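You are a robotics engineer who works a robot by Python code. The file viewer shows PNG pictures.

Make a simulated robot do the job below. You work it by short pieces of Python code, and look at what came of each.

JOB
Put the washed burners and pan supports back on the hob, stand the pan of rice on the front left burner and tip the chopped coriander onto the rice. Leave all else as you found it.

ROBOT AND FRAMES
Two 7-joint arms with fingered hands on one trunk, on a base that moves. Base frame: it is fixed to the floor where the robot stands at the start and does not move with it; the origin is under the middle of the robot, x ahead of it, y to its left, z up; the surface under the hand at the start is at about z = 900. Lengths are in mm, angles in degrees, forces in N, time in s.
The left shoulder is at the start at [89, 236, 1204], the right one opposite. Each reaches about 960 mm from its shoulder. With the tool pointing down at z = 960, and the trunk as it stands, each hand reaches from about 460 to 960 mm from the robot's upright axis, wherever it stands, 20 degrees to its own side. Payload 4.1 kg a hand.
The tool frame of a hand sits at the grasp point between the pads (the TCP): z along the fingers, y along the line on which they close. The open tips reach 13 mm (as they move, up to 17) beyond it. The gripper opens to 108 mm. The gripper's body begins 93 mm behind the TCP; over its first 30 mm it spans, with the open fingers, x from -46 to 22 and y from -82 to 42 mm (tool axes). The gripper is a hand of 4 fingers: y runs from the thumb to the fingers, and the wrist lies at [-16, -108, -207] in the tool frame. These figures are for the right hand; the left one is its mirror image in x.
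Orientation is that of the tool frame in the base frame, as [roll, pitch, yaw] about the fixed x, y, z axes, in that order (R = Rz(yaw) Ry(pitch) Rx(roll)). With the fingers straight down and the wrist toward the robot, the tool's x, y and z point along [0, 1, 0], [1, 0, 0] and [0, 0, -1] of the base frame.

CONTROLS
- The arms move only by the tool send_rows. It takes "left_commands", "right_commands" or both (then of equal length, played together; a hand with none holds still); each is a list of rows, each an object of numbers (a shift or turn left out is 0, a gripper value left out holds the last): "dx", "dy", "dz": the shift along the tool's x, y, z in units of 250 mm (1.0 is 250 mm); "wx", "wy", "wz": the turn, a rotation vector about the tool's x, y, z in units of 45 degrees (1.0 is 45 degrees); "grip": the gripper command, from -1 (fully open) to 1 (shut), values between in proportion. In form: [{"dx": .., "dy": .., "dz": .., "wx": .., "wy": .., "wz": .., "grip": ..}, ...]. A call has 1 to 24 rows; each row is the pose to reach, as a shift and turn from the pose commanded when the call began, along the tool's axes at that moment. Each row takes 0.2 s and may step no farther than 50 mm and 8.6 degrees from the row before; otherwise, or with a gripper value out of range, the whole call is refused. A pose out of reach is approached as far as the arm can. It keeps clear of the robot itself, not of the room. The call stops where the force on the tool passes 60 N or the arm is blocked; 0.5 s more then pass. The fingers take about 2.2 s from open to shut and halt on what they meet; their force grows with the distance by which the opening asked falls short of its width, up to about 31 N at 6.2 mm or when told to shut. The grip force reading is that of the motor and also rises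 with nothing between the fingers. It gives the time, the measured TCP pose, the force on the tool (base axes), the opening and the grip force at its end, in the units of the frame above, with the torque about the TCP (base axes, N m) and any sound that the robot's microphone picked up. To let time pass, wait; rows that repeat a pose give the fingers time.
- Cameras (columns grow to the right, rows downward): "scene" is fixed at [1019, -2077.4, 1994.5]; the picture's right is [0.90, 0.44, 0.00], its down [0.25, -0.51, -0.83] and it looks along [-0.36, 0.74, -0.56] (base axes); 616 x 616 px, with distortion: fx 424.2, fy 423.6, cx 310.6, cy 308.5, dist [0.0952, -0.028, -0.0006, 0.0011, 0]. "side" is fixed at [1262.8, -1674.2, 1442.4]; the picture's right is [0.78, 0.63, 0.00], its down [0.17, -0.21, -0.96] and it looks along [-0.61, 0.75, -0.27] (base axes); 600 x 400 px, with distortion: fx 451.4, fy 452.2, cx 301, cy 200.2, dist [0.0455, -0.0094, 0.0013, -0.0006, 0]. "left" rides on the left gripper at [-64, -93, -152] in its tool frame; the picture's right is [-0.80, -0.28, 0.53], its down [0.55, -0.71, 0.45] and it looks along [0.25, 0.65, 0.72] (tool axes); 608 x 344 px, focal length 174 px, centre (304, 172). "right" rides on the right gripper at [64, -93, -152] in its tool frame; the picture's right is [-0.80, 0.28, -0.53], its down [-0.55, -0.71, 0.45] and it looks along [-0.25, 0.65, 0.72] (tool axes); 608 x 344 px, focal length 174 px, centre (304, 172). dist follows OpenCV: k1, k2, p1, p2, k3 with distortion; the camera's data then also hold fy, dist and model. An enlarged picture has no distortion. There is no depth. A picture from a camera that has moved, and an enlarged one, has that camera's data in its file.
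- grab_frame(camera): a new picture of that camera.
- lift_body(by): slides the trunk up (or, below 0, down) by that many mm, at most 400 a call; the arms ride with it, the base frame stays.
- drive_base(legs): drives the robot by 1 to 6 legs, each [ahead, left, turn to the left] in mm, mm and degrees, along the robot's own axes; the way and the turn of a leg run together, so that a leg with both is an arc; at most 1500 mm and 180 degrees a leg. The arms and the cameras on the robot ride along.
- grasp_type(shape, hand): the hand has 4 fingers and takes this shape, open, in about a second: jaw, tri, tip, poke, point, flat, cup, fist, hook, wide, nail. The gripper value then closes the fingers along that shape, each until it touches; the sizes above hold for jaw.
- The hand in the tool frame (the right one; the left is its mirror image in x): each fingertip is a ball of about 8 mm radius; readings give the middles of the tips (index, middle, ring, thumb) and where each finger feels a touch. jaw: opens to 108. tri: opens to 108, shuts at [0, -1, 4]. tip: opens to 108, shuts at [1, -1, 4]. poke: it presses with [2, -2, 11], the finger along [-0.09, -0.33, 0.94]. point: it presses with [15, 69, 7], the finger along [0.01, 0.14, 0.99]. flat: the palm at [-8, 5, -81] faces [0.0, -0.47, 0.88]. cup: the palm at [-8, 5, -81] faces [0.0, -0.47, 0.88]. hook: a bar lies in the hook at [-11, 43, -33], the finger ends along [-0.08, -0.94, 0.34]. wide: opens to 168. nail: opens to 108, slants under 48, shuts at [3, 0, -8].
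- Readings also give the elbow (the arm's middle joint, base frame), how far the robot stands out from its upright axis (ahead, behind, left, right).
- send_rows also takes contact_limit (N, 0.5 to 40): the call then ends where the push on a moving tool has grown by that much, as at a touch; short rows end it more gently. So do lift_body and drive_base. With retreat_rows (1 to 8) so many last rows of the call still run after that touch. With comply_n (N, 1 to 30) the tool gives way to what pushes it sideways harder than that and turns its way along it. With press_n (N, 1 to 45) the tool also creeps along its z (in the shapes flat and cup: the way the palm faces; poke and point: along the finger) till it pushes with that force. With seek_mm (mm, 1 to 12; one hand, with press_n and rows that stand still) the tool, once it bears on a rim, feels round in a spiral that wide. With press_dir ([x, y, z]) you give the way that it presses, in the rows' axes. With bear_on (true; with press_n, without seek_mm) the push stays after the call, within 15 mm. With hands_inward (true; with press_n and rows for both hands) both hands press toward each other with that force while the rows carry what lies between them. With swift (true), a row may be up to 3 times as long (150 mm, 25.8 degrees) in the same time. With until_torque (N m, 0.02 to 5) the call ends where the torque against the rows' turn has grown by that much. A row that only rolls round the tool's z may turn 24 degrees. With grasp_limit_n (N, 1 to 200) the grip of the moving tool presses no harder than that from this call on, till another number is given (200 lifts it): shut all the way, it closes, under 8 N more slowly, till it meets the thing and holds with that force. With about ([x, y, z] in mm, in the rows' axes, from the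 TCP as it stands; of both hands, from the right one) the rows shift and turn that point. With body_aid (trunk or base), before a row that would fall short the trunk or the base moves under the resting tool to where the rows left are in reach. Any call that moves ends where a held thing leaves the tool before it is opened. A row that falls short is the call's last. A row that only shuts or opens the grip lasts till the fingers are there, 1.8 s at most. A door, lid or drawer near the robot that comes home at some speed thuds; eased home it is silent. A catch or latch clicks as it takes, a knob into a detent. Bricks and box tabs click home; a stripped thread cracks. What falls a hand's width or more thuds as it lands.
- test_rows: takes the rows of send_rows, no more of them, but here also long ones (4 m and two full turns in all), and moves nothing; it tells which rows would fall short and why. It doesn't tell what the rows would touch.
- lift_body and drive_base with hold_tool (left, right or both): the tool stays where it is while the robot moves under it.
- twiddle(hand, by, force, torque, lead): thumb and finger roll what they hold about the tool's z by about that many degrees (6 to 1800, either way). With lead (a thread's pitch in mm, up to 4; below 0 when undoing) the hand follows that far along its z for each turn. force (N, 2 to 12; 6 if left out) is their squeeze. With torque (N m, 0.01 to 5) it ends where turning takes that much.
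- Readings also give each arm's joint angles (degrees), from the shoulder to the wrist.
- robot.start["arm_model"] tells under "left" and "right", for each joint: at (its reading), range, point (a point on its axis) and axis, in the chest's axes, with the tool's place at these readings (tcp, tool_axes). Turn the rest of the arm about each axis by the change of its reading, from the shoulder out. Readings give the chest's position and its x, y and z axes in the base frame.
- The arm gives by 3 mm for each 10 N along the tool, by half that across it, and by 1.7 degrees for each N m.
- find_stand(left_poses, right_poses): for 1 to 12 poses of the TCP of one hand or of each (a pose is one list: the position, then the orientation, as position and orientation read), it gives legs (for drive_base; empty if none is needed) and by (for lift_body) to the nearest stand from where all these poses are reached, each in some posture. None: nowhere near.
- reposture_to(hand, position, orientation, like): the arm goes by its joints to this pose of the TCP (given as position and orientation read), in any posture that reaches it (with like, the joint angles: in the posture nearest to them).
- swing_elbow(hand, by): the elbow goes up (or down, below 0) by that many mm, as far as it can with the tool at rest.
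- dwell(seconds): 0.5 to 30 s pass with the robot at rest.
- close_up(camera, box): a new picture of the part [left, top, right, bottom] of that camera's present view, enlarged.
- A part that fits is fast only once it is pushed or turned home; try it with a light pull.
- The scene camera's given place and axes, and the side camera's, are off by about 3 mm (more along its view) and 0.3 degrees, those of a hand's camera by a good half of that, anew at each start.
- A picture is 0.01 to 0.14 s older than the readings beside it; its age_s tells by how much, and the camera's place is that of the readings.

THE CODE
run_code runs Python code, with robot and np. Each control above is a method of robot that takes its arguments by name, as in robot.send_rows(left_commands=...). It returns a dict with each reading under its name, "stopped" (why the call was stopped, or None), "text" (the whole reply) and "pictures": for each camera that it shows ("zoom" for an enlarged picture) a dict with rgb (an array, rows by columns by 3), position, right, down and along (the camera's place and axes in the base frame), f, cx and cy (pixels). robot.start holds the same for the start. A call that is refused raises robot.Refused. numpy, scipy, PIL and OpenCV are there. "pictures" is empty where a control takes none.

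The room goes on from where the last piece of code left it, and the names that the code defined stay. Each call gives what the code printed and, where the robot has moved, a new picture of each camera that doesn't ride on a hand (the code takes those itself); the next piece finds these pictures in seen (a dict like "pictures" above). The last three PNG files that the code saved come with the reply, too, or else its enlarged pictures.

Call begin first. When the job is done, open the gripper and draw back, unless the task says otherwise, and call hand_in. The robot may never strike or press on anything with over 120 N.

Request:
begin()

```text
The code runs in /workdir/runs/start0.
time_s: 0.0
left_position: [643.9, 199.0, 1069.0]
left_orientation: [-179.8, 0.0, 89.9]
left_contact_force: [0.0, 0.1, 0.8]
left_wrist_torque: [0.01, -0.01, -0.03]
left_grip_width: 107.4
left_grip_force: 0.0
left_shape: jaw
left_fingertips: [[-8.6, 60.7, 3.9], [10.5, 60.2, 3.4], [27.8, 61.2, 0.2], [6.6, -61.6, 2.3]]
left_joint angles: [60.3, 55.3, -42.8, 122.9, 52.7, -96.1, 67.4]
left_elbow: [373.3, 488.5, 1141.3]
right_position: [474.2, -293.8, 1138.2]
right_orientation: [-179.9, 0.1, 90.0]
right_contact_force: [0.6, -0.4, 0.2]
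right_wrist_torque: [0.01, 0.04, -0.01]
right_grip_width: 107.9
right_grip_force: 0.0
right_shape: jaw
right_fingertips: [[9.2, 60.6, 4.1], [-10.0, 61.6, 4.2], [-28.3, 61.5, -0.7], [-7.0, -60.2, 1.6]]
right_joint angles: [49.1, 80.4, -11.3, 126.7, -100.6, 97.1, -128.4]
right_elbow: [242.1, -589.2, 1210.6]
trunk travel left (down, up): [-700.0, 240.0]
robot x, y, heading: [-0.6, -0.3, 0.2]
stands out: [726.0, 289.0, 563.0, 668.0]
chest position: [2.8, -0.9, 1193.0]
chest axes: [[1.0, 0.0, -0.0037], [0.0, 1.0, 0.0006], [0.0037, -0.0006, 1.0]]
at 0 s; pictures: scene, side
```

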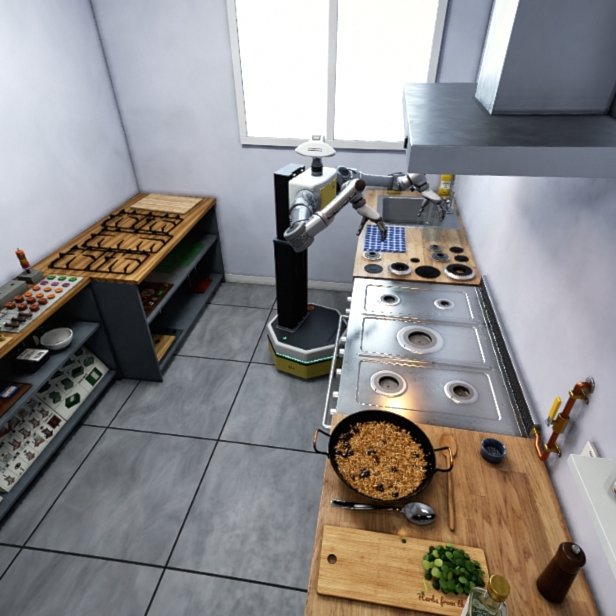

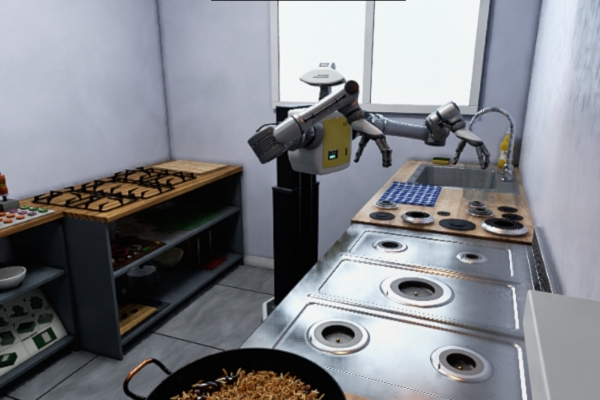

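```python
from PIL import Image
import cv2, json
print(robot.start.keys())
print(robot.start['arm_model'])
def save(p,name,scale=1):
    im=Image.fromarray(np.asarray(p['rgb']).astype(np.uint8))
    if scale!=1: im=im.resize((int(im.width*scale),int(im.height*scale)),Image.LANCZOS)
    im.save(name); return name
r=robot.close_up(camera='scene',box=[345,215,495,300]); z1=r['pictures']['zoom']; save(z1,'z1.png')
print({k:v for k,v in z1.items() if k!='rgb'}, z1['rgb'].shape)
r=robot.close_up(camera='side',box=[345,170,545,260]); z2=r['pictures']['zoom']; save(z2,'z2.png')
r=robot.close_up(camera='scene',box=[40,180,220,300]); z3=r['pictures']['zoom']; save(z3,'z3.png')
print(r['text'])
```

```text
dict_keys(['stopped', 'text', 'time_s', 'left_position', 'left_orientation', 'left_contact_force', 'left_wrist_torque', 'left_grip_width', 'left_grip_force', 'left_shape', 'left_fingertips', 'left_joint angles', 'left_elbow', 'right_position', 'right_orientation', 'right_contact_force', 'right_wrist_torque', 'right_grip_width', 'right_grip_force', 'right_shape', 'right_fingertips', 'right_joint angles', 'right_elbow', 'trunk travel left (down, up)', 'robot x, y, heading', 'stands out', 'chest position', 'chest axes', 'pictures', 'arm_model'])
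{'left': {'at': [60.3, 55.33, -42.77, 122.86, 52.68, -96.08, 67.39], 'range': [[-66.0, 170.0], [-23.0, 147.0], [-147.0, 147.0], [2.0, 144.0], [-164.0, 164.0], [-115.0, 115.0], [-172.0, 172.0]], 'point': [[65.6, 166.3, 0.5], [84.4, 236.7, 11.0], [163.0, 317.7, -10.6], [369.2, 486.5, -52.8], [425.1, 397.4, -19.9], [526.7, 216.4, 87.7], [560.1, 216.4, 44.0]], 'axis': [[0.0011, -0.9555, -0.295], [0.4923, -0.2562, 0.8319], [-0.6839, -0.705, 0.1876], [0.0609, -0.3114, -0.9483], [-0.2396, 0.9177, -0.3168], [-0.7337, -0.3848, -0.5601], [-0.6069, 0.0004, 0.7948]], 'slides': [False, False, False, False, False, False, False], 'tcp': [636.3, 200.1, -118.6], 'tool_axes': [[-0.0001, 1.0, -0.0006], [1.0, 0.0001, 0.0064], [0.0064, -0.0006, -1.0]]}, 'right': {'at': [49.13, 80.38, -11.29, 126.74, -100.63, 97.09, -128.35], 'range': [[-66.0, 170.0], [-23.0, 147.0], [-147.0, 147.0], [2.0, 144.0], [-164.0, 164.0], [-115.0, 115.0], [-172.0, 172.0]], 'point': [[65.6, -165.0, 0.6], [82.0, -236.3, 7.9], [121.2, -344.3, 6.0], [236.9, -587.7, 19.8], [303.9, -524.1, 80.0], [356.3, -308.9, 154.8], [389.7, -308.9, 111.0]], 'axis': [[-0.0011, -0.9552, 0.2961], [-0.6517, -0.2239, -0.7247], [0.3411, -0.9399, -0.0164], [-0.5367, -0.209, 0.8175], [0.4145, 0.7786, 0.4712], [-0.6234, 0.6201, -0.4763], [0.6068, -0.0005, -0.7948]], 'slides': [False, False, False, False, False, False, False], 'tcp': [465.8, -292.8, -51.5], 'tool_axes': [[-0.0001, 1.0, -0.0007], [1.0, 0.0001, 0.0063], [0.0063, -0.0007, -1.0]]}}
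{'position': array([ 1019. , -2077.4,  1994.5]), 'right': array([0.8986, 0.4389, 0.    ]), 'down': array([ 0.2472, -0.5062, -0.8262]), 'along': array([-0.3626,  0.7424, -0.5633]), 'f': 1777.8, 'cx': -143.3, 'cy': 520.5, 'age_s': 0.029} (616, 616, 3)
3.56 times; it has an f, cx and cy of its own
at 0 s; pictures: z1.png, z2.png, z3.png
```

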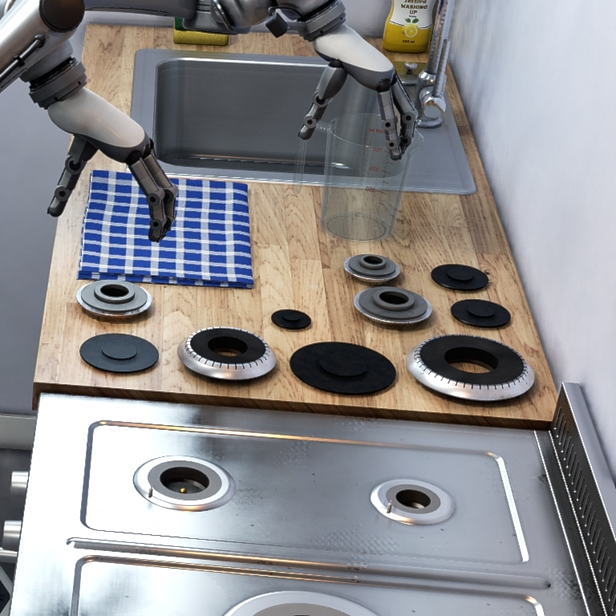

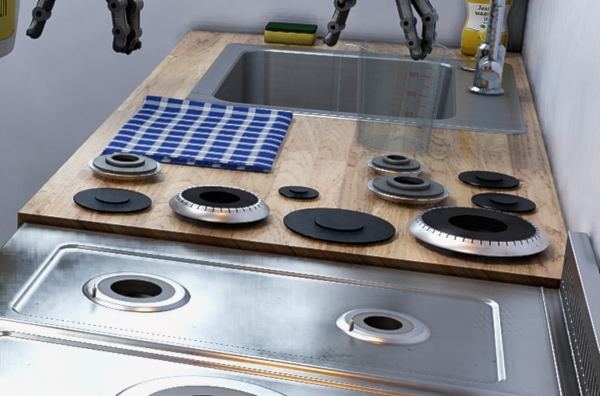

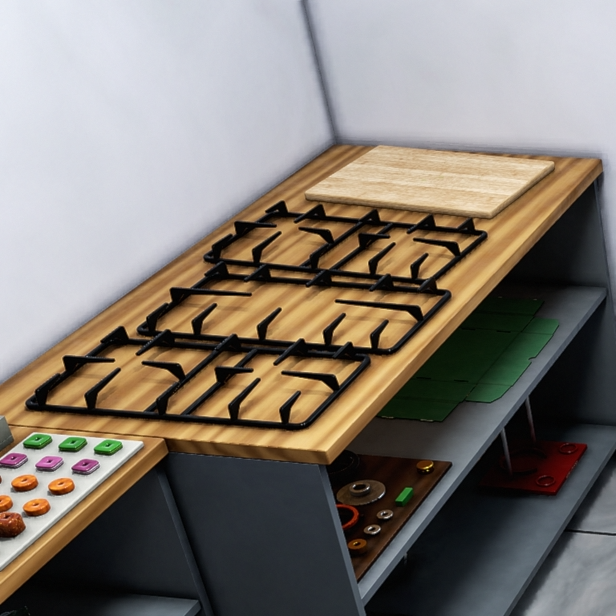

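```python
r=robot.grab_frame(camera='right'); p=r['pictures']['right']; save(p,'r.png',2)
print({k:v for k,v in p.items() if k!='rgb'})
r=robot.grab_frame(camera='left'); p=r['pictures']['left']; save(p,'l.png',2)
print({k:v for k,v in p.items() if k!='rgb'})
r=robot.close_up(camera='scene',box=[330,270,530,450]); z3=r['pictures']['zoom']; save(z3,'z3.png',1.5)
```

```text
{'position': array([ 380.9, -228.6, 1288.2]), 'right': array([ 0.2831, -0.798 ,  0.5321]), 'down': array([-0.7057, -0.549 , -0.4479]), 'along': array([ 0.6496, -0.2486, -0.7186]), 'f': 174.1, 'cx': 304.0, 'cy': 172.0, 'age_s': 0.028}
{'position': array([ 551.2,  134. , 1221.7]), 'right': array([-0.2852, -0.7981, -0.5307]), 'down': array([-0.7068,  0.5491, -0.4459]), 'along': array([ 0.6473,  0.248 , -0.7207]), 'f': 174.1, 'cx': 304.0, 'cy': 172.0, 'age_s': 0.041}
at 0 s; pictures: r.png, l.png, z3.png
```

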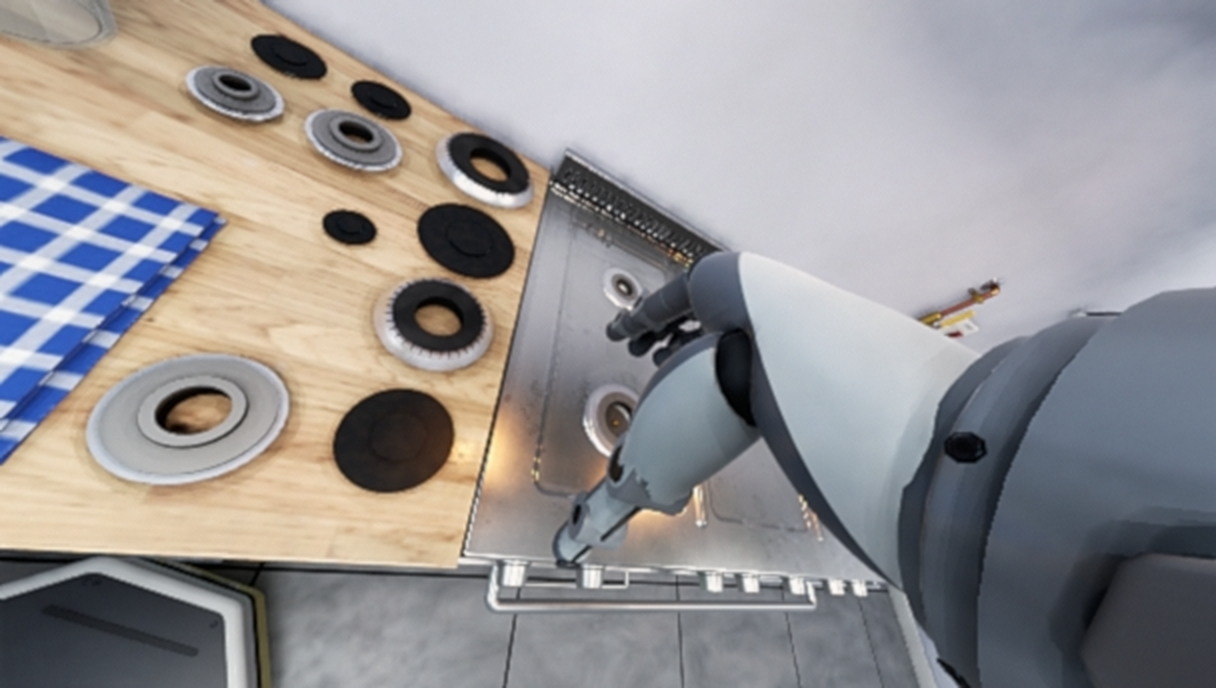

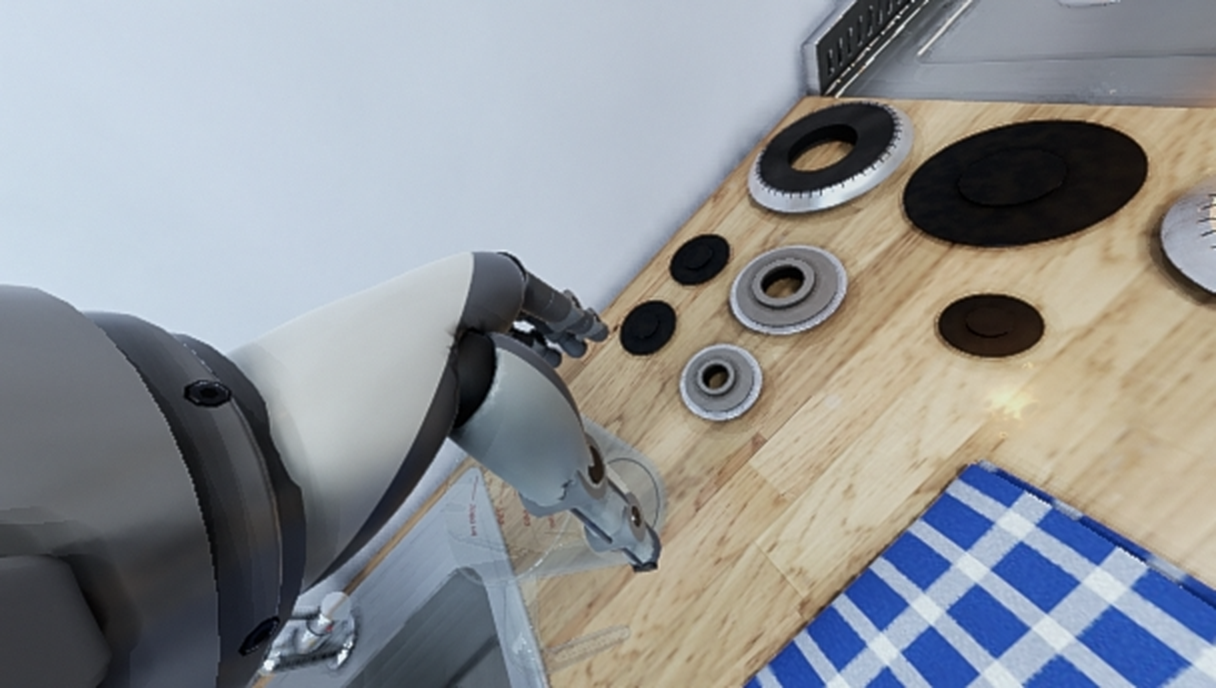

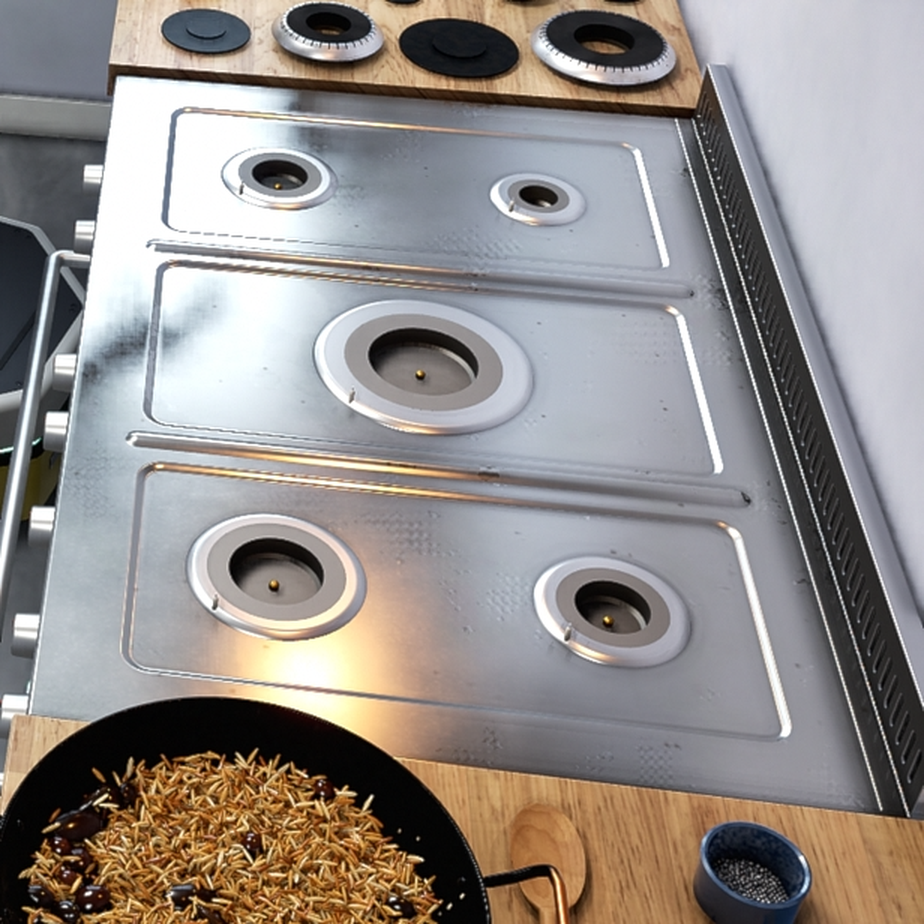

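```python
def zoom(cam,box,name,scale=1.5):
    r=robot.close_up(camera=cam,box=list(box)); z=r['pictures']['zoom']; save(z,name,scale); return z
zA=zoom('side',[362,180,442,235],'z1.png',2)
zB=zoom('side',[430,185,535,245],'z2.png',2)
zC=zoom('right',[20,130,260,270],'z3.png',2)
```

```text
at 0 s; pictures: z1.png, z2.png, z3.png
```

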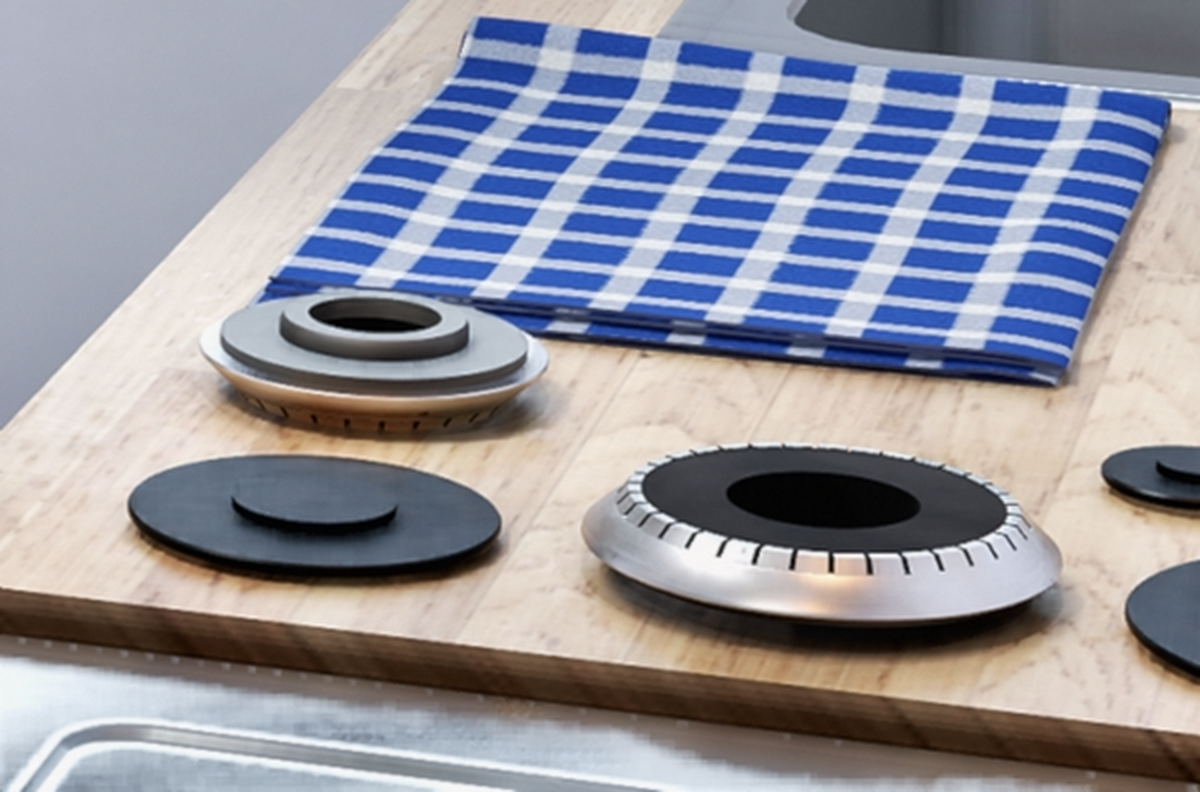

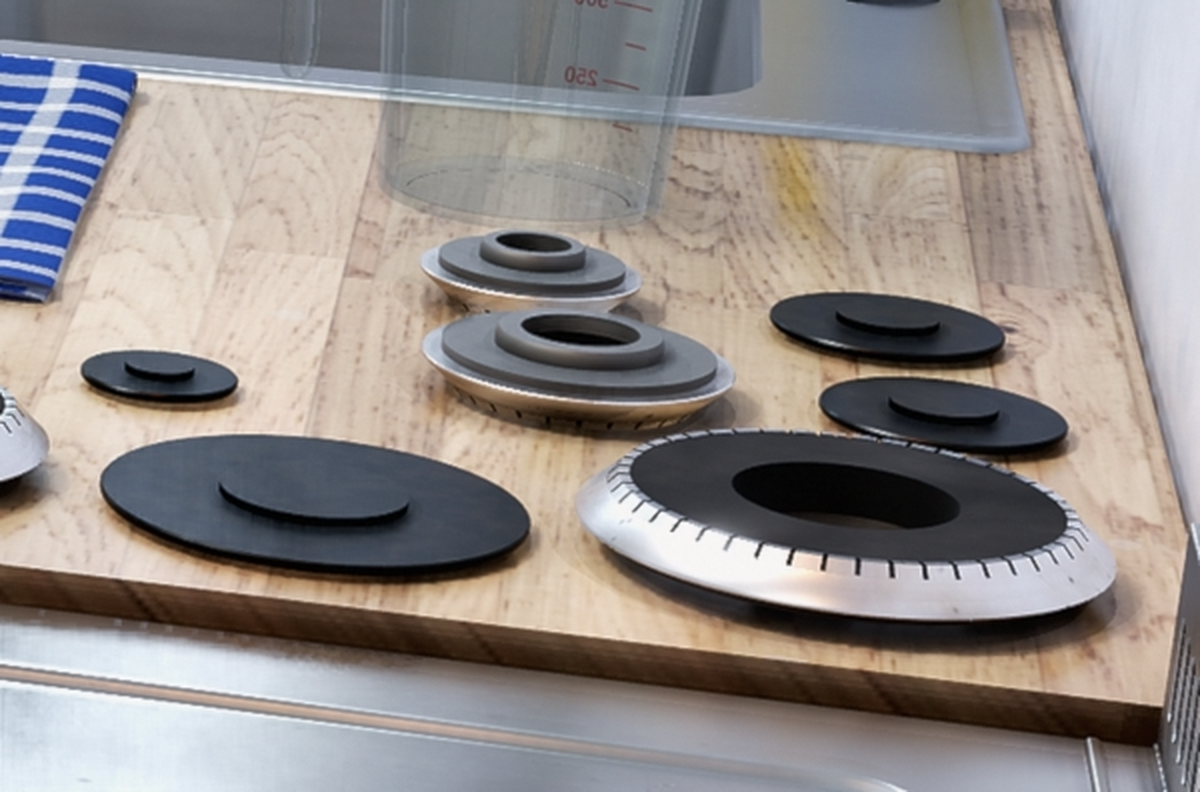

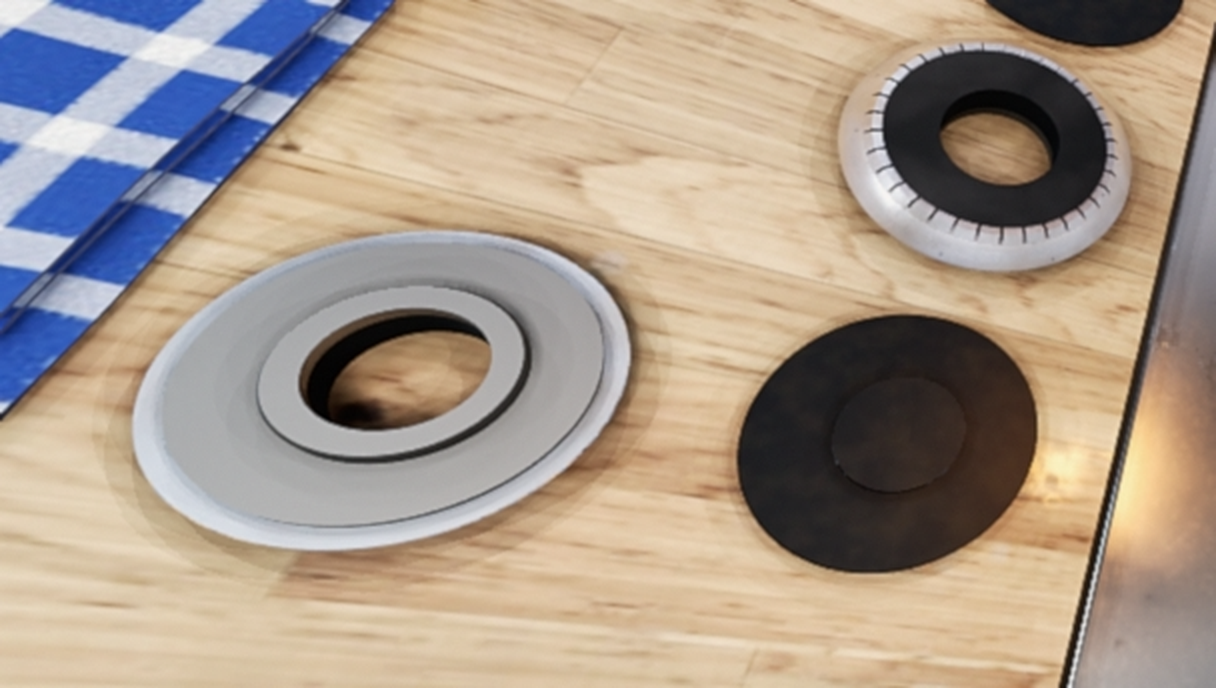

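```python
from scipy.spatial.transform import Rotation as Rot
from scipy.optimize import least_squares
np.set_printoptions(precision=1,suppress=True,linewidth=160)
def ray(p,u,v,s=1.0):
    u=u/s; v=v/s
    if s!=1: u=u+0.5/s-0.5; v=v+0.5/s-0.5
    if p.get('dist') is not None:
        K=np.array([[p['f'],0,p['cx']],[0,p.get('fy',p['f']),p['cy']],[0,0,1]])
        x,y=cv2.undistortPoints(np.array([[[u,v]]],float),K,np.array(p['dist'],float))[0,0]
    else:
        x=(u-p['cx'])/p['f']; y=(v-p['cy'])/p['f']
    d=x*np.array(p['right'])+y*np.array(p['down'])+np.array(p['along'])
    return np.array(p['position'],float),d/np.linalg.norm(d)
def onz(p,u,v,z,s=1.0):
    o,d=ray(p,u,v,s); return o+d*(z-o[2])/d[2]
def proj(p,P,s=1.0):
    P=np.atleast_2d(P)-np.array(p['position'])
    x=P@np.array(p['right']); y=P@np.array(p['down']); w=P@np.array(p['along'])
    x=x/w;y=y/w
    if p.get('dist') is not None:
        k1,k2,p1,p2,k3=p['dist']; r2=x*x+y*y; g=1+k1*r2+k2*r2**2+k3*r2**3
        x,y=x*g+2*p1*x*y+p2*(r2+2*x*x), y*g+p1*(r2+2*y*y)+2*p2*x*y
    uv=np.stack([p['f']*x+p['cx'],p.get('fy',p['f'])*y+p['cy']],1)
    return (uv+0.5)*s-0.5
def tri(*rays):
    A=np.zeros((3,3));b=np.zeros(3)
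    for o,d in rays:
        M=np.eye(3)-np.outer(d,d);A+=M;b+=M@o
    P=np.linalg.solve(A,b)
    return P,np.array([np.linalg.norm(np.cross(P-o,d)) for o,d in rays])
print({k:v for k,v in robot.start['pictures']['scene'].items() if k!='rgb'})
zP=zoom('scene',[300,395,520,615],'z1.png',2)
zS=zoom('scene',[45,195,190,290],'z2.png',2)
zS2=zoom('side',[25,150,215,230],'z3.png',2)
```

```text
{'position': array([ 1019. , -2077.4,  1994.5]), 'right': array([0.9, 0.4, 0. ]), 'down': array([ 0.2, -0.5, -0.8]), 'along': array([-0.4,  0.7, -0.6]), 'f': 424.2, 'cx': 310.6, 'cy': 308.5, 'fy': 423.6, 'dist': array([ 0.1, -0. , -0. ,  0. ,  0. ]), 'model': 'radial', 'age_s': 0.029}
at 0 s; pictures: z1.png, z2.png, z3.png
```

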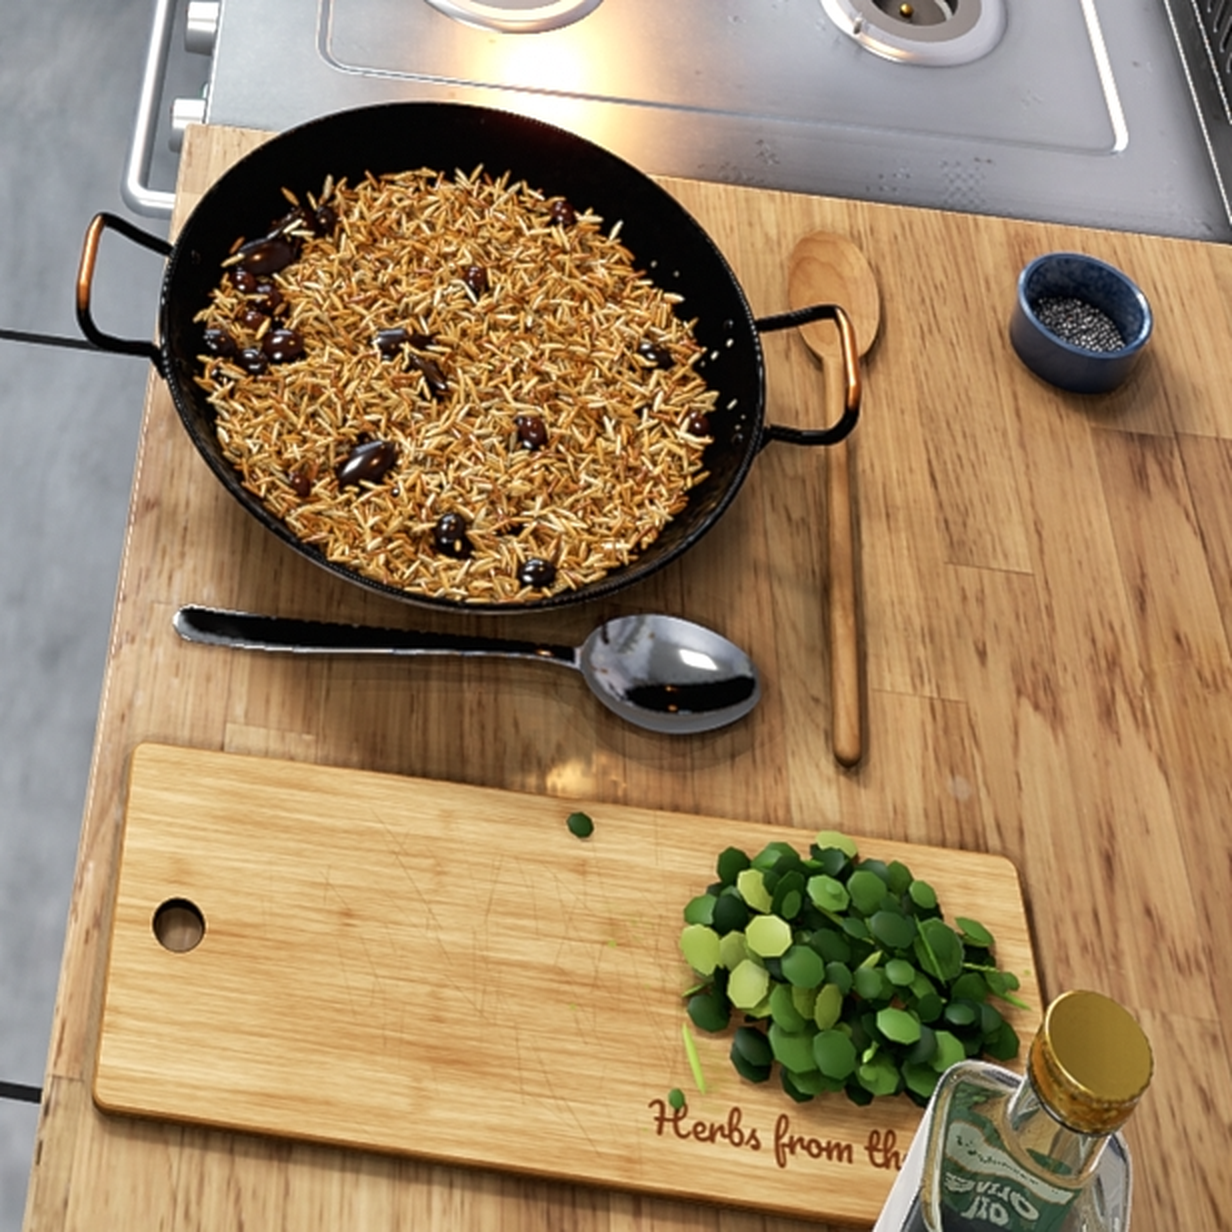

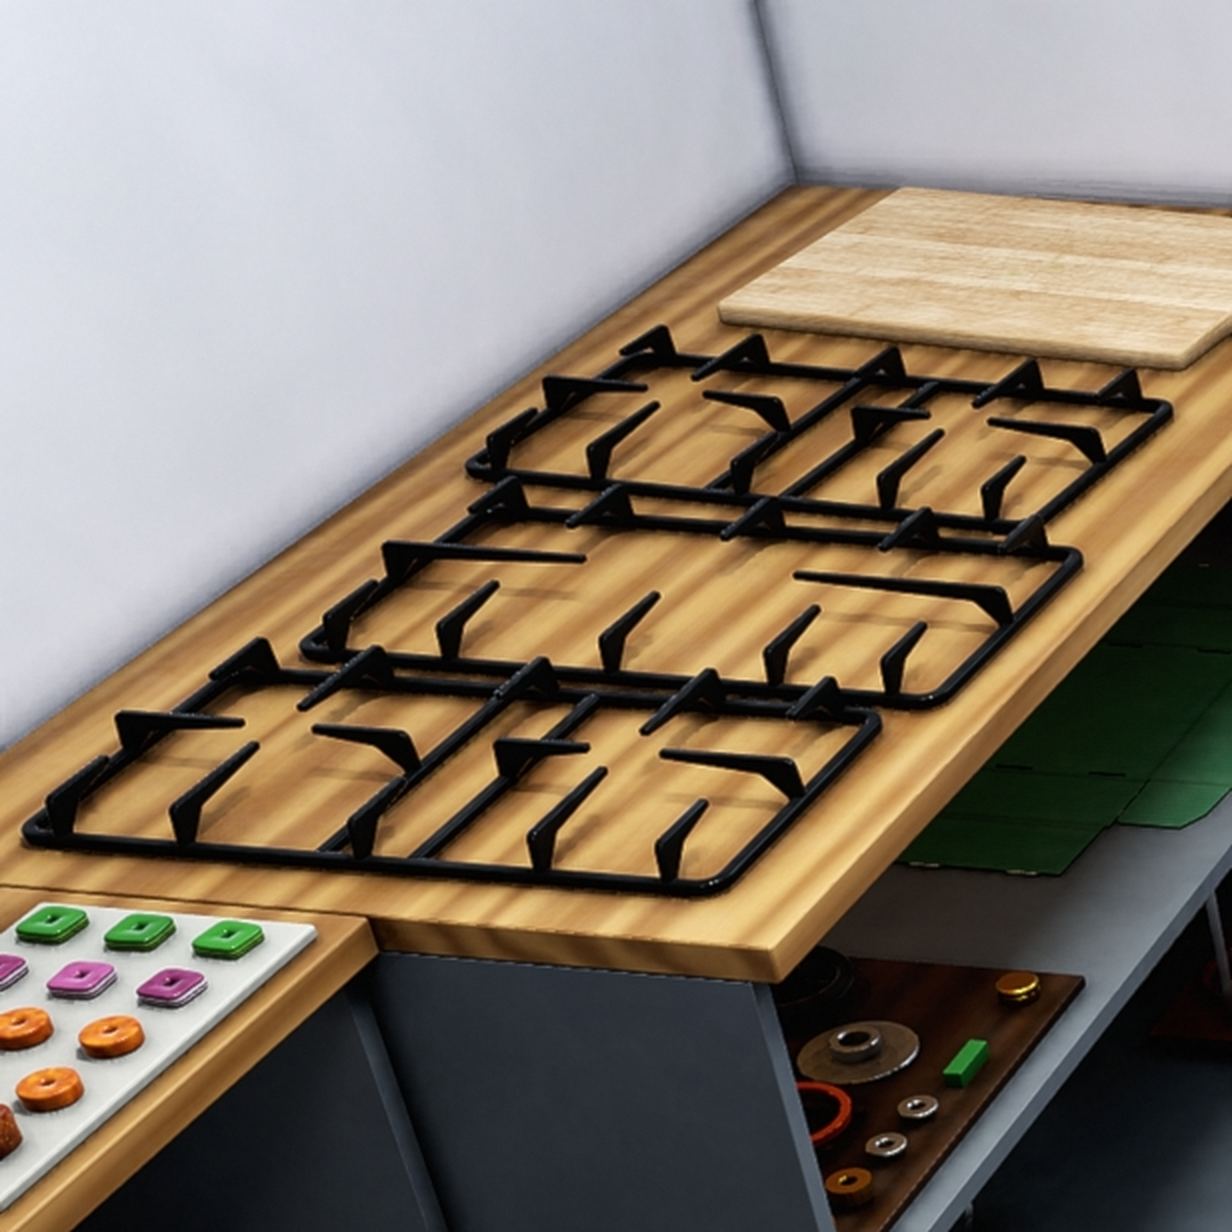

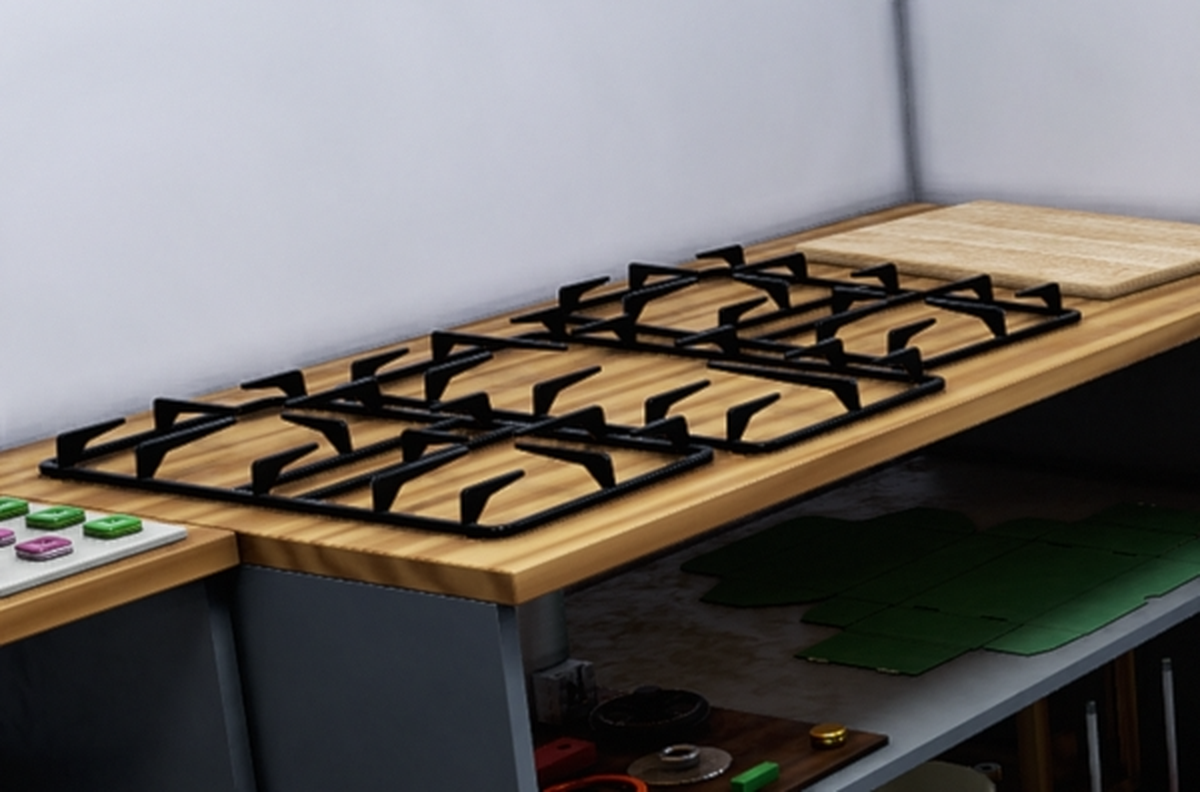

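```python
pr=robot.grab_frame(camera='right')['pictures']['right']; pl=robot.grab_frame(camera='left')['pictures']['left']
zH=z3
def T(name,*a):
    P,e=tri(*[ray(*x) for x in a]); print(name,P,e); return P
T('crownMA',(z1,114,291,1),(zA,374,314,2),(zC,396,370,2))
T('capL',(z1,119,351,1),(zA,314,498,2),(zC,899,434,2))
T('crownL',(z1,228,345,1),(zA,824,499,2),(zC,998,137,2))
T('capS',(z1,291,317,1),(zB,160,366,2),(pr,349,226,2),(pl,992,322,2))
T('capW',(z1,343,365,1),(zB,314,491,2),(pr,467,240,2),(pl,1013,175,2))
T('crownW',(z1,472,360,1),(zB,846,494,2),(pr,488,165,2),(pl,823,148,2))
T('crownMB',(z1,393,297,1),(zB,581,329,2),(pr,355,131,2),(pl,781,283,2))
T('crownS',(z1,373,260,1),(zB,533,241,2),(pr,234,83,2),(pl,714,376,2))
T('capM1',(z1,460,275,1),(zB,887,317,2),(pr,290,55,2),(pl,648,326,2))
T('capM2',(z1,480,311,1),(zB,944,402,2),(pr,383,98,2),(pl,699,258,2))
def W(name,p,a,b,z,s):
    A=onz(p,*a,z,s);B=onz(p,*b,z,s);print(name,'d=%.1f'%np.linalg.norm(A-B),(A+B)/2)
W('capL',zA,(128,503),(501,525),904,2);W(' boss',zA,(232,493),(397,504),908,2)
W('crownL',zA,(581,530),(1062,562),912,2);W(' top',zA,(643,485),(1007,512),922,2);W(' hole',zA,(727,492),(921,505),922,2)
W('crownMA',zA,(200,343),(550,363),915,2);W(' spig',zA,(280,312),(468,322),922,2);W(' hole',zA,(309,311),(441,318),922,2)
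W('capS',zB,(80,369),(239,381),904,2);W(' boss',zB,(125,364),(194,369),908,2)
W('capW',zB,(100,482),(531,522),904,2);W(' boss',zB,(219,483),(410,500),908,2)
W('crownW',zB,(576,505),(1117,570),912,2);W(' hole',zB,(732,482),(960,506),922,2)
W('crownMB',zB,(422,350),(736,380),915,2);W(' spig',zB,(495,324),(664,339),922,2)
W('crownS',zB,(420,260),(642,281),915,2);W(' spig',zB,(480,240),(585,249),922,2);W(' hole',zB,(495,238),(571,245),922,2)
W('capM1',zB,(770,313),(1005,337),904,2);W(' boss',zB,(836,312),(940,322),908,2)
W('capM2',zB,(819,400),(1069,427),904,2);W(' boss',zB,(888,397),(999,408),908,2)
for n,a,b in [('FL',(252,172),(308,177)),('BL',(518,194),(559,198)),('C',(368,356),(480,367)),('FR',(229,567),(324,577)),('BR',(574,602),(650,611))]:
    W(n,zH,a,b,900,1.5)
for n,a in [('hobFL',(116,77)),('hobBL',(700,118)),('hobFR',(25,715)),('hobBR',(880,812))]:
    print(n,onz(zH,*a,900,1.5))
```

```text
crownMA [419.3 -84.1 940.4] [10.4  8.8  4.7]
capL [ 467.7 -201.8  924.3] [8.8 8.1 4.8]
crownL [ 589.7 -158.9  939.2] [9.5 9.3 2.5]
capS [636.6 -23.5 923.5] [10.9  8.4  3.4  3.6]
capW [ 723.3 -117.   923.1] [9.5 8.7 2.2 3.3]
crownW [862.7 -63.3 936.7] [9.7 7.8 2.8 0.8]
crownMB [746.1  55.8 939.7] [11.3  9.4  4.5  2.6]
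crownS [699.4 149.  940.6] [11.6  9.3  4.3  3.5]
capM1 [807.2 184.4 925.1] [12.2  9.5  3.3  0.4]
capM2 [849.6  94.9 924.8] [11.1  8.9  3.9  1.3]
capL d=98.8 [ 456.4 -181.6  904. ]
 boss d=43.7 [ 455.9 -180.6  908. ]
crownL d=121.7 [ 584.3 -144.6  912. ]
 top d=92.4 [ 580.5 -135.7  922. ]
 hole d=49.3 [ 580.5 -135.8  922. ]
crownMA d=98.3 [412.2 -69.  915. ]
 spig d=53.1 [405.7 -58.  922. ]
 hole d=37.3 [404.6 -55.5 922. ]
capS d=51.7 [628.    0.2 904. ]
 boss d=22.4 [629.  -3. 908.]
capW d=128.9 [717.8 -97.3 904. ]
 boss d=57.1 [718.4 -99.  908. ]
crownW d=151.4 [863.2 -51.8 912. ]
 hole d=64.2 [859.7 -40.2 922. ]
crownMB d=98.2 [745.2  64.9 915. ]
 spig d=53.2 [739.9  80.2 922. ]
crownS d=73.9 [694.7 167.7 915. ]
 spig d=35.1 [691.7 176.7 922. ]
 hole d=25.4 [690.5 180.8 922. ]
capM1 d=75.4 [802.8 216.6 904. ]
 boss d=33.3 [803.8 212.7 908. ]
capM2 d=75.7 [846.5 123.  904. ]
 boss d=33.6 [846.3 122.1 908. ]
FL d=55.3 [ 611.6 -398.7  900. ]
BL d=39.1 [ 851.8 -324.6  900. ]
C d=96.1 [ 815.7 -633.9  900. ]
FR d=72.2 [ 778.6 -942.   900. ]
BR d=55.4 [1017.1 -866.4  900. ]
hobFL [ 394.3 -289.8  900. ]
hobBL [ 972.9 -101.7  900. ]
hobFR [  661.8 -1158.7   900. ]
hobBR [1214.2 -984.   900. ]
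at 0 s; pictures: none, as the robot has not moved
```

```python
import time
S=dict(robot.start)
def upd(r):
    for k,v in r.items():
        if k not in('pictures',): S[k]=v
    return r
def RM(o): return Rot.from_euler('xyz',o,degrees=True).as_matrix()
def EU(R): return Rot.from_matrix(R).as_euler('xyz',degrees=True)
def pose(h): return np.array(S[h+'_position'],float),RM(S[h+'_orientation'])
def rv(ax,deg): 
    ax=np.array(ax,float); return Rot.from_rotvec(ax/np.linalg.norm(ax)*np.radians(deg)).as_matrix()
def Rz(d): return rv([0,0,1],d)
R0=np.array([[0,1,0],[1,0,0],[0,0,-1]],float)
def down(yaw): return Rz(yaw)@R0   # yaw: heading of tool y
def mkR(z,y):
    z=np.array(z,float);z/=np.linalg.norm(z);y=np.array(y,float);y-=z*(y@z);y/=np.linalg.norm(y)
    return np.stack([np.cross(y,z),y,z],1)
AM=robot.start['arm_model']
def chest(): return np.array(S['chest position'],float),np.array(S['chest axes'],float).T
def fk_c(h,q,full=False):
    m=AM[h];R=np.eye(3);t=np.zeros(3);pts=[];axs=[]
    for i in range(7):
        a=np.array(m['axis'][i]);p=np.array(m['point'][i])
        pts.append(R@p+t);axs.append(R@a)
        Ri=rv(a,q[i]-m['at'][i]); t=R@(p-Ri@p)+t; R=R@Ri
    P=R@np.array(m['tcp'])+t; RR=R@np.array(m['tool_axes']).T
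    return (P,RR,np.array(pts),np.array(axs)) if full else (P,RR)
def ik(h,P,R,q0,ch=None,it=60,lam=0.3):
    cp,cR=ch or chest(); Pc=cR.T@(np.array(P)-cp); Rc=cR.T@R
    rg=np.array(AM[h]['range']);q=np.clip(np.array(q0,float),rg[:,0]+1,rg[:,1]-1);mid=rg.mean(1);hw=(rg[:,1]-rg[:,0])/2
    for k in range(it):
        p,r,pts,axs=fk_c(h,q,True)
        e=np.r_[(Pc-p)/300,Rot.from_matrix(Rc@r.T).as_rotvec()]
        J=np.vstack([np.cross(axs,p-pts).T/300,axs.T])
        Ji=J.T@np.linalg.inv(J@J.T+1e-3*np.eye(6))
        g=-lam*((q-mid)/hw)**5*(k<it-8)
        dq=Ji@e+(np.eye(7)-Ji@J)@g
        m=np.abs(dq).max()
        if m>0.3:dq*=0.3/m
        q=np.clip(q+np.degrees(dq),rg[:,0]+1,rg[:,1]-1)
        if np.linalg.norm(e)<1e-3 and m<2e-3:break
    p,r,pts,axs=fk_c(h,q,True)
    err=np.linalg.norm(Pc-p)+5*np.degrees(Rot.from_matrix(Rc@r.T).magnitude())
    marg=np.minimum(q-rg[:,0],rg[:,1]-q).min()
    return q,err,marg,pts@cR.T+cp
def path(P0,Ra,wps,step,ang):
    out=[];P=P0;R=Ra
    for P1,R1 in wps:
        P1=P if P1 is None else np.array(P1,float); R1=R if R1 is None else R1
        w=Rot.from_matrix(R.T@R1).as_rotvec()
        n=max(1,int(np.ceil(max(np.linalg.norm(P1-P)/step,np.degrees(np.linalg.norm(w))/ang))))
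        for i in range(1,n+1): out.append((P+(P1-P)*i/n,R@Rot.from_rotvec(w*i/n).as_matrix()))
        P,R=P1,R1
    return out
def rows_of(P0,Ra,pts,grip=None):
    rows=[]
    for P,R in pts:
        d=Ra.T@(P-P0)/250; w=np.degrees(Rot.from_matrix(Ra.T@R).as_rotvec())/45
        r=dict(dx=d[0],dy=d[1],dz=d[2],wx=w[0],wy=w[1],wz=w[2])
        if grip is not None:r['grip']=grip
        rows.append({k:float(v) for k,v in r.items()})
    return rows
def brief(h):
    print(h,'P',np.array(S[h+'_position']),'O',np.array(S[h+'_orientation']),'F',np.array(S[h+'_contact_force']),'T',S[h+'_wrist_torque'],'w',S[h+'_grip_width'],'gf',S[h+'_grip_force'],'q',np.round(S[h+'_joint angles']).astype(int))
def extra(r):
    known=('time_s','left_','right_','trunk','robot x','stands','chest','at ')
    for l in r['text'].split('\n'):
        if l and (not l.startswith(known) or 'touch' in l): print('  >',l)
class Stop(Exception):pass
def go(h,*wps,step=40,ang=7,grip=None,must=True,quiet=False,**kw):
    P0,Ra=pose(h); pts=path(P0,Ra,wps,step,ang); r=None
    while pts:
        ch,pts=pts[:22],pts[22:]
        r=upd(robot.send_rows(**{h+'_commands':rows_of(P0,Ra,ch,grip)},**kw))
        if not quiet: extra(r)
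        if r['stopped']:
            if must: brief(h); raise Stop(r['stopped'])
            break
        P0,Ra=ch[-1]
        if np.linalg.norm(pose(h)[0]-P0)>15 and must: brief(h); raise Stop('short')
    return r
def check(h,*wps):
    P0,Ra=pose(h); pts=path(P0,Ra,wps,300,60)
    r=robot.test_rows(**{h+'_commands':rows_of(P0,Ra,pts)}); print(r['text'])
def gval(w,full=108): return float(np.clip(1-2*w/full,-1,1))
def grip(h,g,n=1,**kw):
    r=upd(robot.send_rows(**{h+'_commands':[{'grip':g}]*n},**kw)); extra(r); return r
def shape(h,s): return upd(robot.grasp_type(shape=s,hand=h))
def frame(c): return robot.grab_frame(camera=c)['pictures'][c]
for h in('left','right'):
    p,r=fk_c(h,S[h+'_joint angles']);cp,cR=chest();print(cR@p+cp,pose(h)[0])
print(robot.start['text'][-300:])
```

```text
[ 638.3  198.9 1071.9] [ 643.9  199.  1069. ]
[ 468.4 -293.9 1139.4] [ 474.2 -293.8 1138.2]
, -100.6, 97.1, -128.4]
right_elbow: [242.1, -589.2, 1210.6]
trunk travel left (down, up): [-700.0, 240.0]
robot x, y, heading: [-0.6, -0.3, 0.2]
stands out: [726.0, 289.0, 563.0, 668.0]
chest position: [2.8, -0.9, 1193.0]
chest axes: [[1.0, 0.0, -0.0037], [0.0, 1.0, 0.0006], [0.0037, -0.0006, 1.0]]
at 0 s; pictures: none, as the robot has not moved
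```

```python
sc0=robot.start['pictures']['scene']; sd0=robot.start['pictures']['side']
print('jug base',onz(z1,360,222,910))
T('jugtop',(z1,372,135,1),(z2,403,52,1))
T('tablecorner',(zS,775,950,2),(zS2,514,573,2))
T('table1 corner',(zS,367,918,2),(zS2,234,532,2))
T('sup corner',(zS,712,886,2),(zS2,497,528,2))
T('sup corner2',(zS,30,832,2),(zS2,45,468,2))
T('sup corner3',(zS,1165,408,2),(zS2,1075,316,2))
T('far table corner',(sc0,216,198,1),(sd0,242,166,1))
T('hobFL',(z1,42,394,1),(z2,25,224,1))
T('counterFL',(z1,34,382,1),(z2,18,213,1))
T('hood',(sc0,408,172,1),(sd0,405,0,1))
for z in (1500,1550,1600,1650): print(z,onz(sc0,408,172,z),onz(sc0,404,95,z))
```

```text
jug base [636.6 353.4 910. ]
jugtop [ 626.5  374.6 1030.4] [3.2 3.2]
tablecorner [-753.  -648.8  770.4] [5.4 5.4]
table1 corner [-1020.4  -732.7   769.9] [5. 5.]
sup corner [-834.6 -617.2  781.3] [4.6 4.6]
sup corner2 [-1306.2  -756.6   775.5] [5.3 5.3]
sup corner3 [-1115.2   157.9   768.7] [6.5 6.5]
far table corner [-1171.6   635.1   763.9] [7.6 7.6]
hobFL [ 387.7 -271.3  883.9] [4.9 4.9]
counterFL [ 374.4 -266.8  894.9] [5.4 5.4]
hood [ 706.5 -646.4 1583. ] [30.7 30.7]
1500 [ 628.2 -430.7 1500. ] [ 104.6 1326.9 1500. ]
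1550 [ 667.7 -597.2 1550. ] [ 197.1  982.7 1550. ]
1600 [ 707.2 -763.7 1600. ] [ 289.5  638.4 1600. ]
1650 [ 746.7 -930.2 1650. ] [ 382.   294.2 1650. ]
at 0 s; pictures: none, as the robot has not moved
```

```python
go('left',([600,199,1170],None))
r=upd(robot.drive_base(legs=[[-130,-40,0],[0,0,17.8]])); print(r['text'])
pr=frame('right');pl=frame('left');save(pr,'r.png',2);save(pl,'l.png',2)
```

```text
> left joints allow a turn about the tool's z of: [220.0, -140.0]
time_s: 4.6
left_position: [381.8, 332.7, 1169.6]
left_orientation: [-179.8, 0.0, 107.7]
left_contact_force: [-0.4, -0.3, 0.0]
left_wrist_torque: [0.03, 0.07, 0.0]
left_grip_width: 107.4
left_grip_force: 0.0
left_shape: jaw
left_fingertips: [[-8.6, 60.7, 3.9], [9.5, 62.1, 3.6], [27.8, 61.2, 0.2], [6.6, -61.6, 2.3]]
left_joint angles: [72.7, 63.1, -41.7, 128.2, 68.8, -100.2, 73.1]
left_elbow: [69.0, 549.0, 1228.4]
right_position: [413.7, -176.0, 1136.4]
right_orientation: [-179.9, 0.0, 107.7]
right_contact_force: [0.6, 0.1, -0.1]
right_wrist_torque: [0.01, 0.0, -0.01]
right_grip_width: 107.9
right_grip_force: 0.1
right_shape: jaw
right_fingertips: [[9.2, 60.6, 4.1], [-10.0, 61.6, 4.2], [-28.3, 61.5, -0.7], [-7.0, -60.2, 1.6]]
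right_joint angles: [48.4, 79.9, -10.8, 126.9, -101.1, 97.2, -128.4]
right_elbow: [281.5, -528.0, 1211.9]
trunk travel left (down, up): [-703.0, 237.0]
robot x, y, heading: [-126.7, -40.5, 17.5]
stands out: [681.0, 289.0, 578.0, 668.0]
chest position: [-123.8, -38.6, 1196.0]
chest axes: [[0.9525, 0.3044, -0.0037], [-0.3044, 0.9525, 0.0002], [0.0036, 0.0009, 1.0]]
at 5 s; pictures: scene, side, r.png, l.png
```

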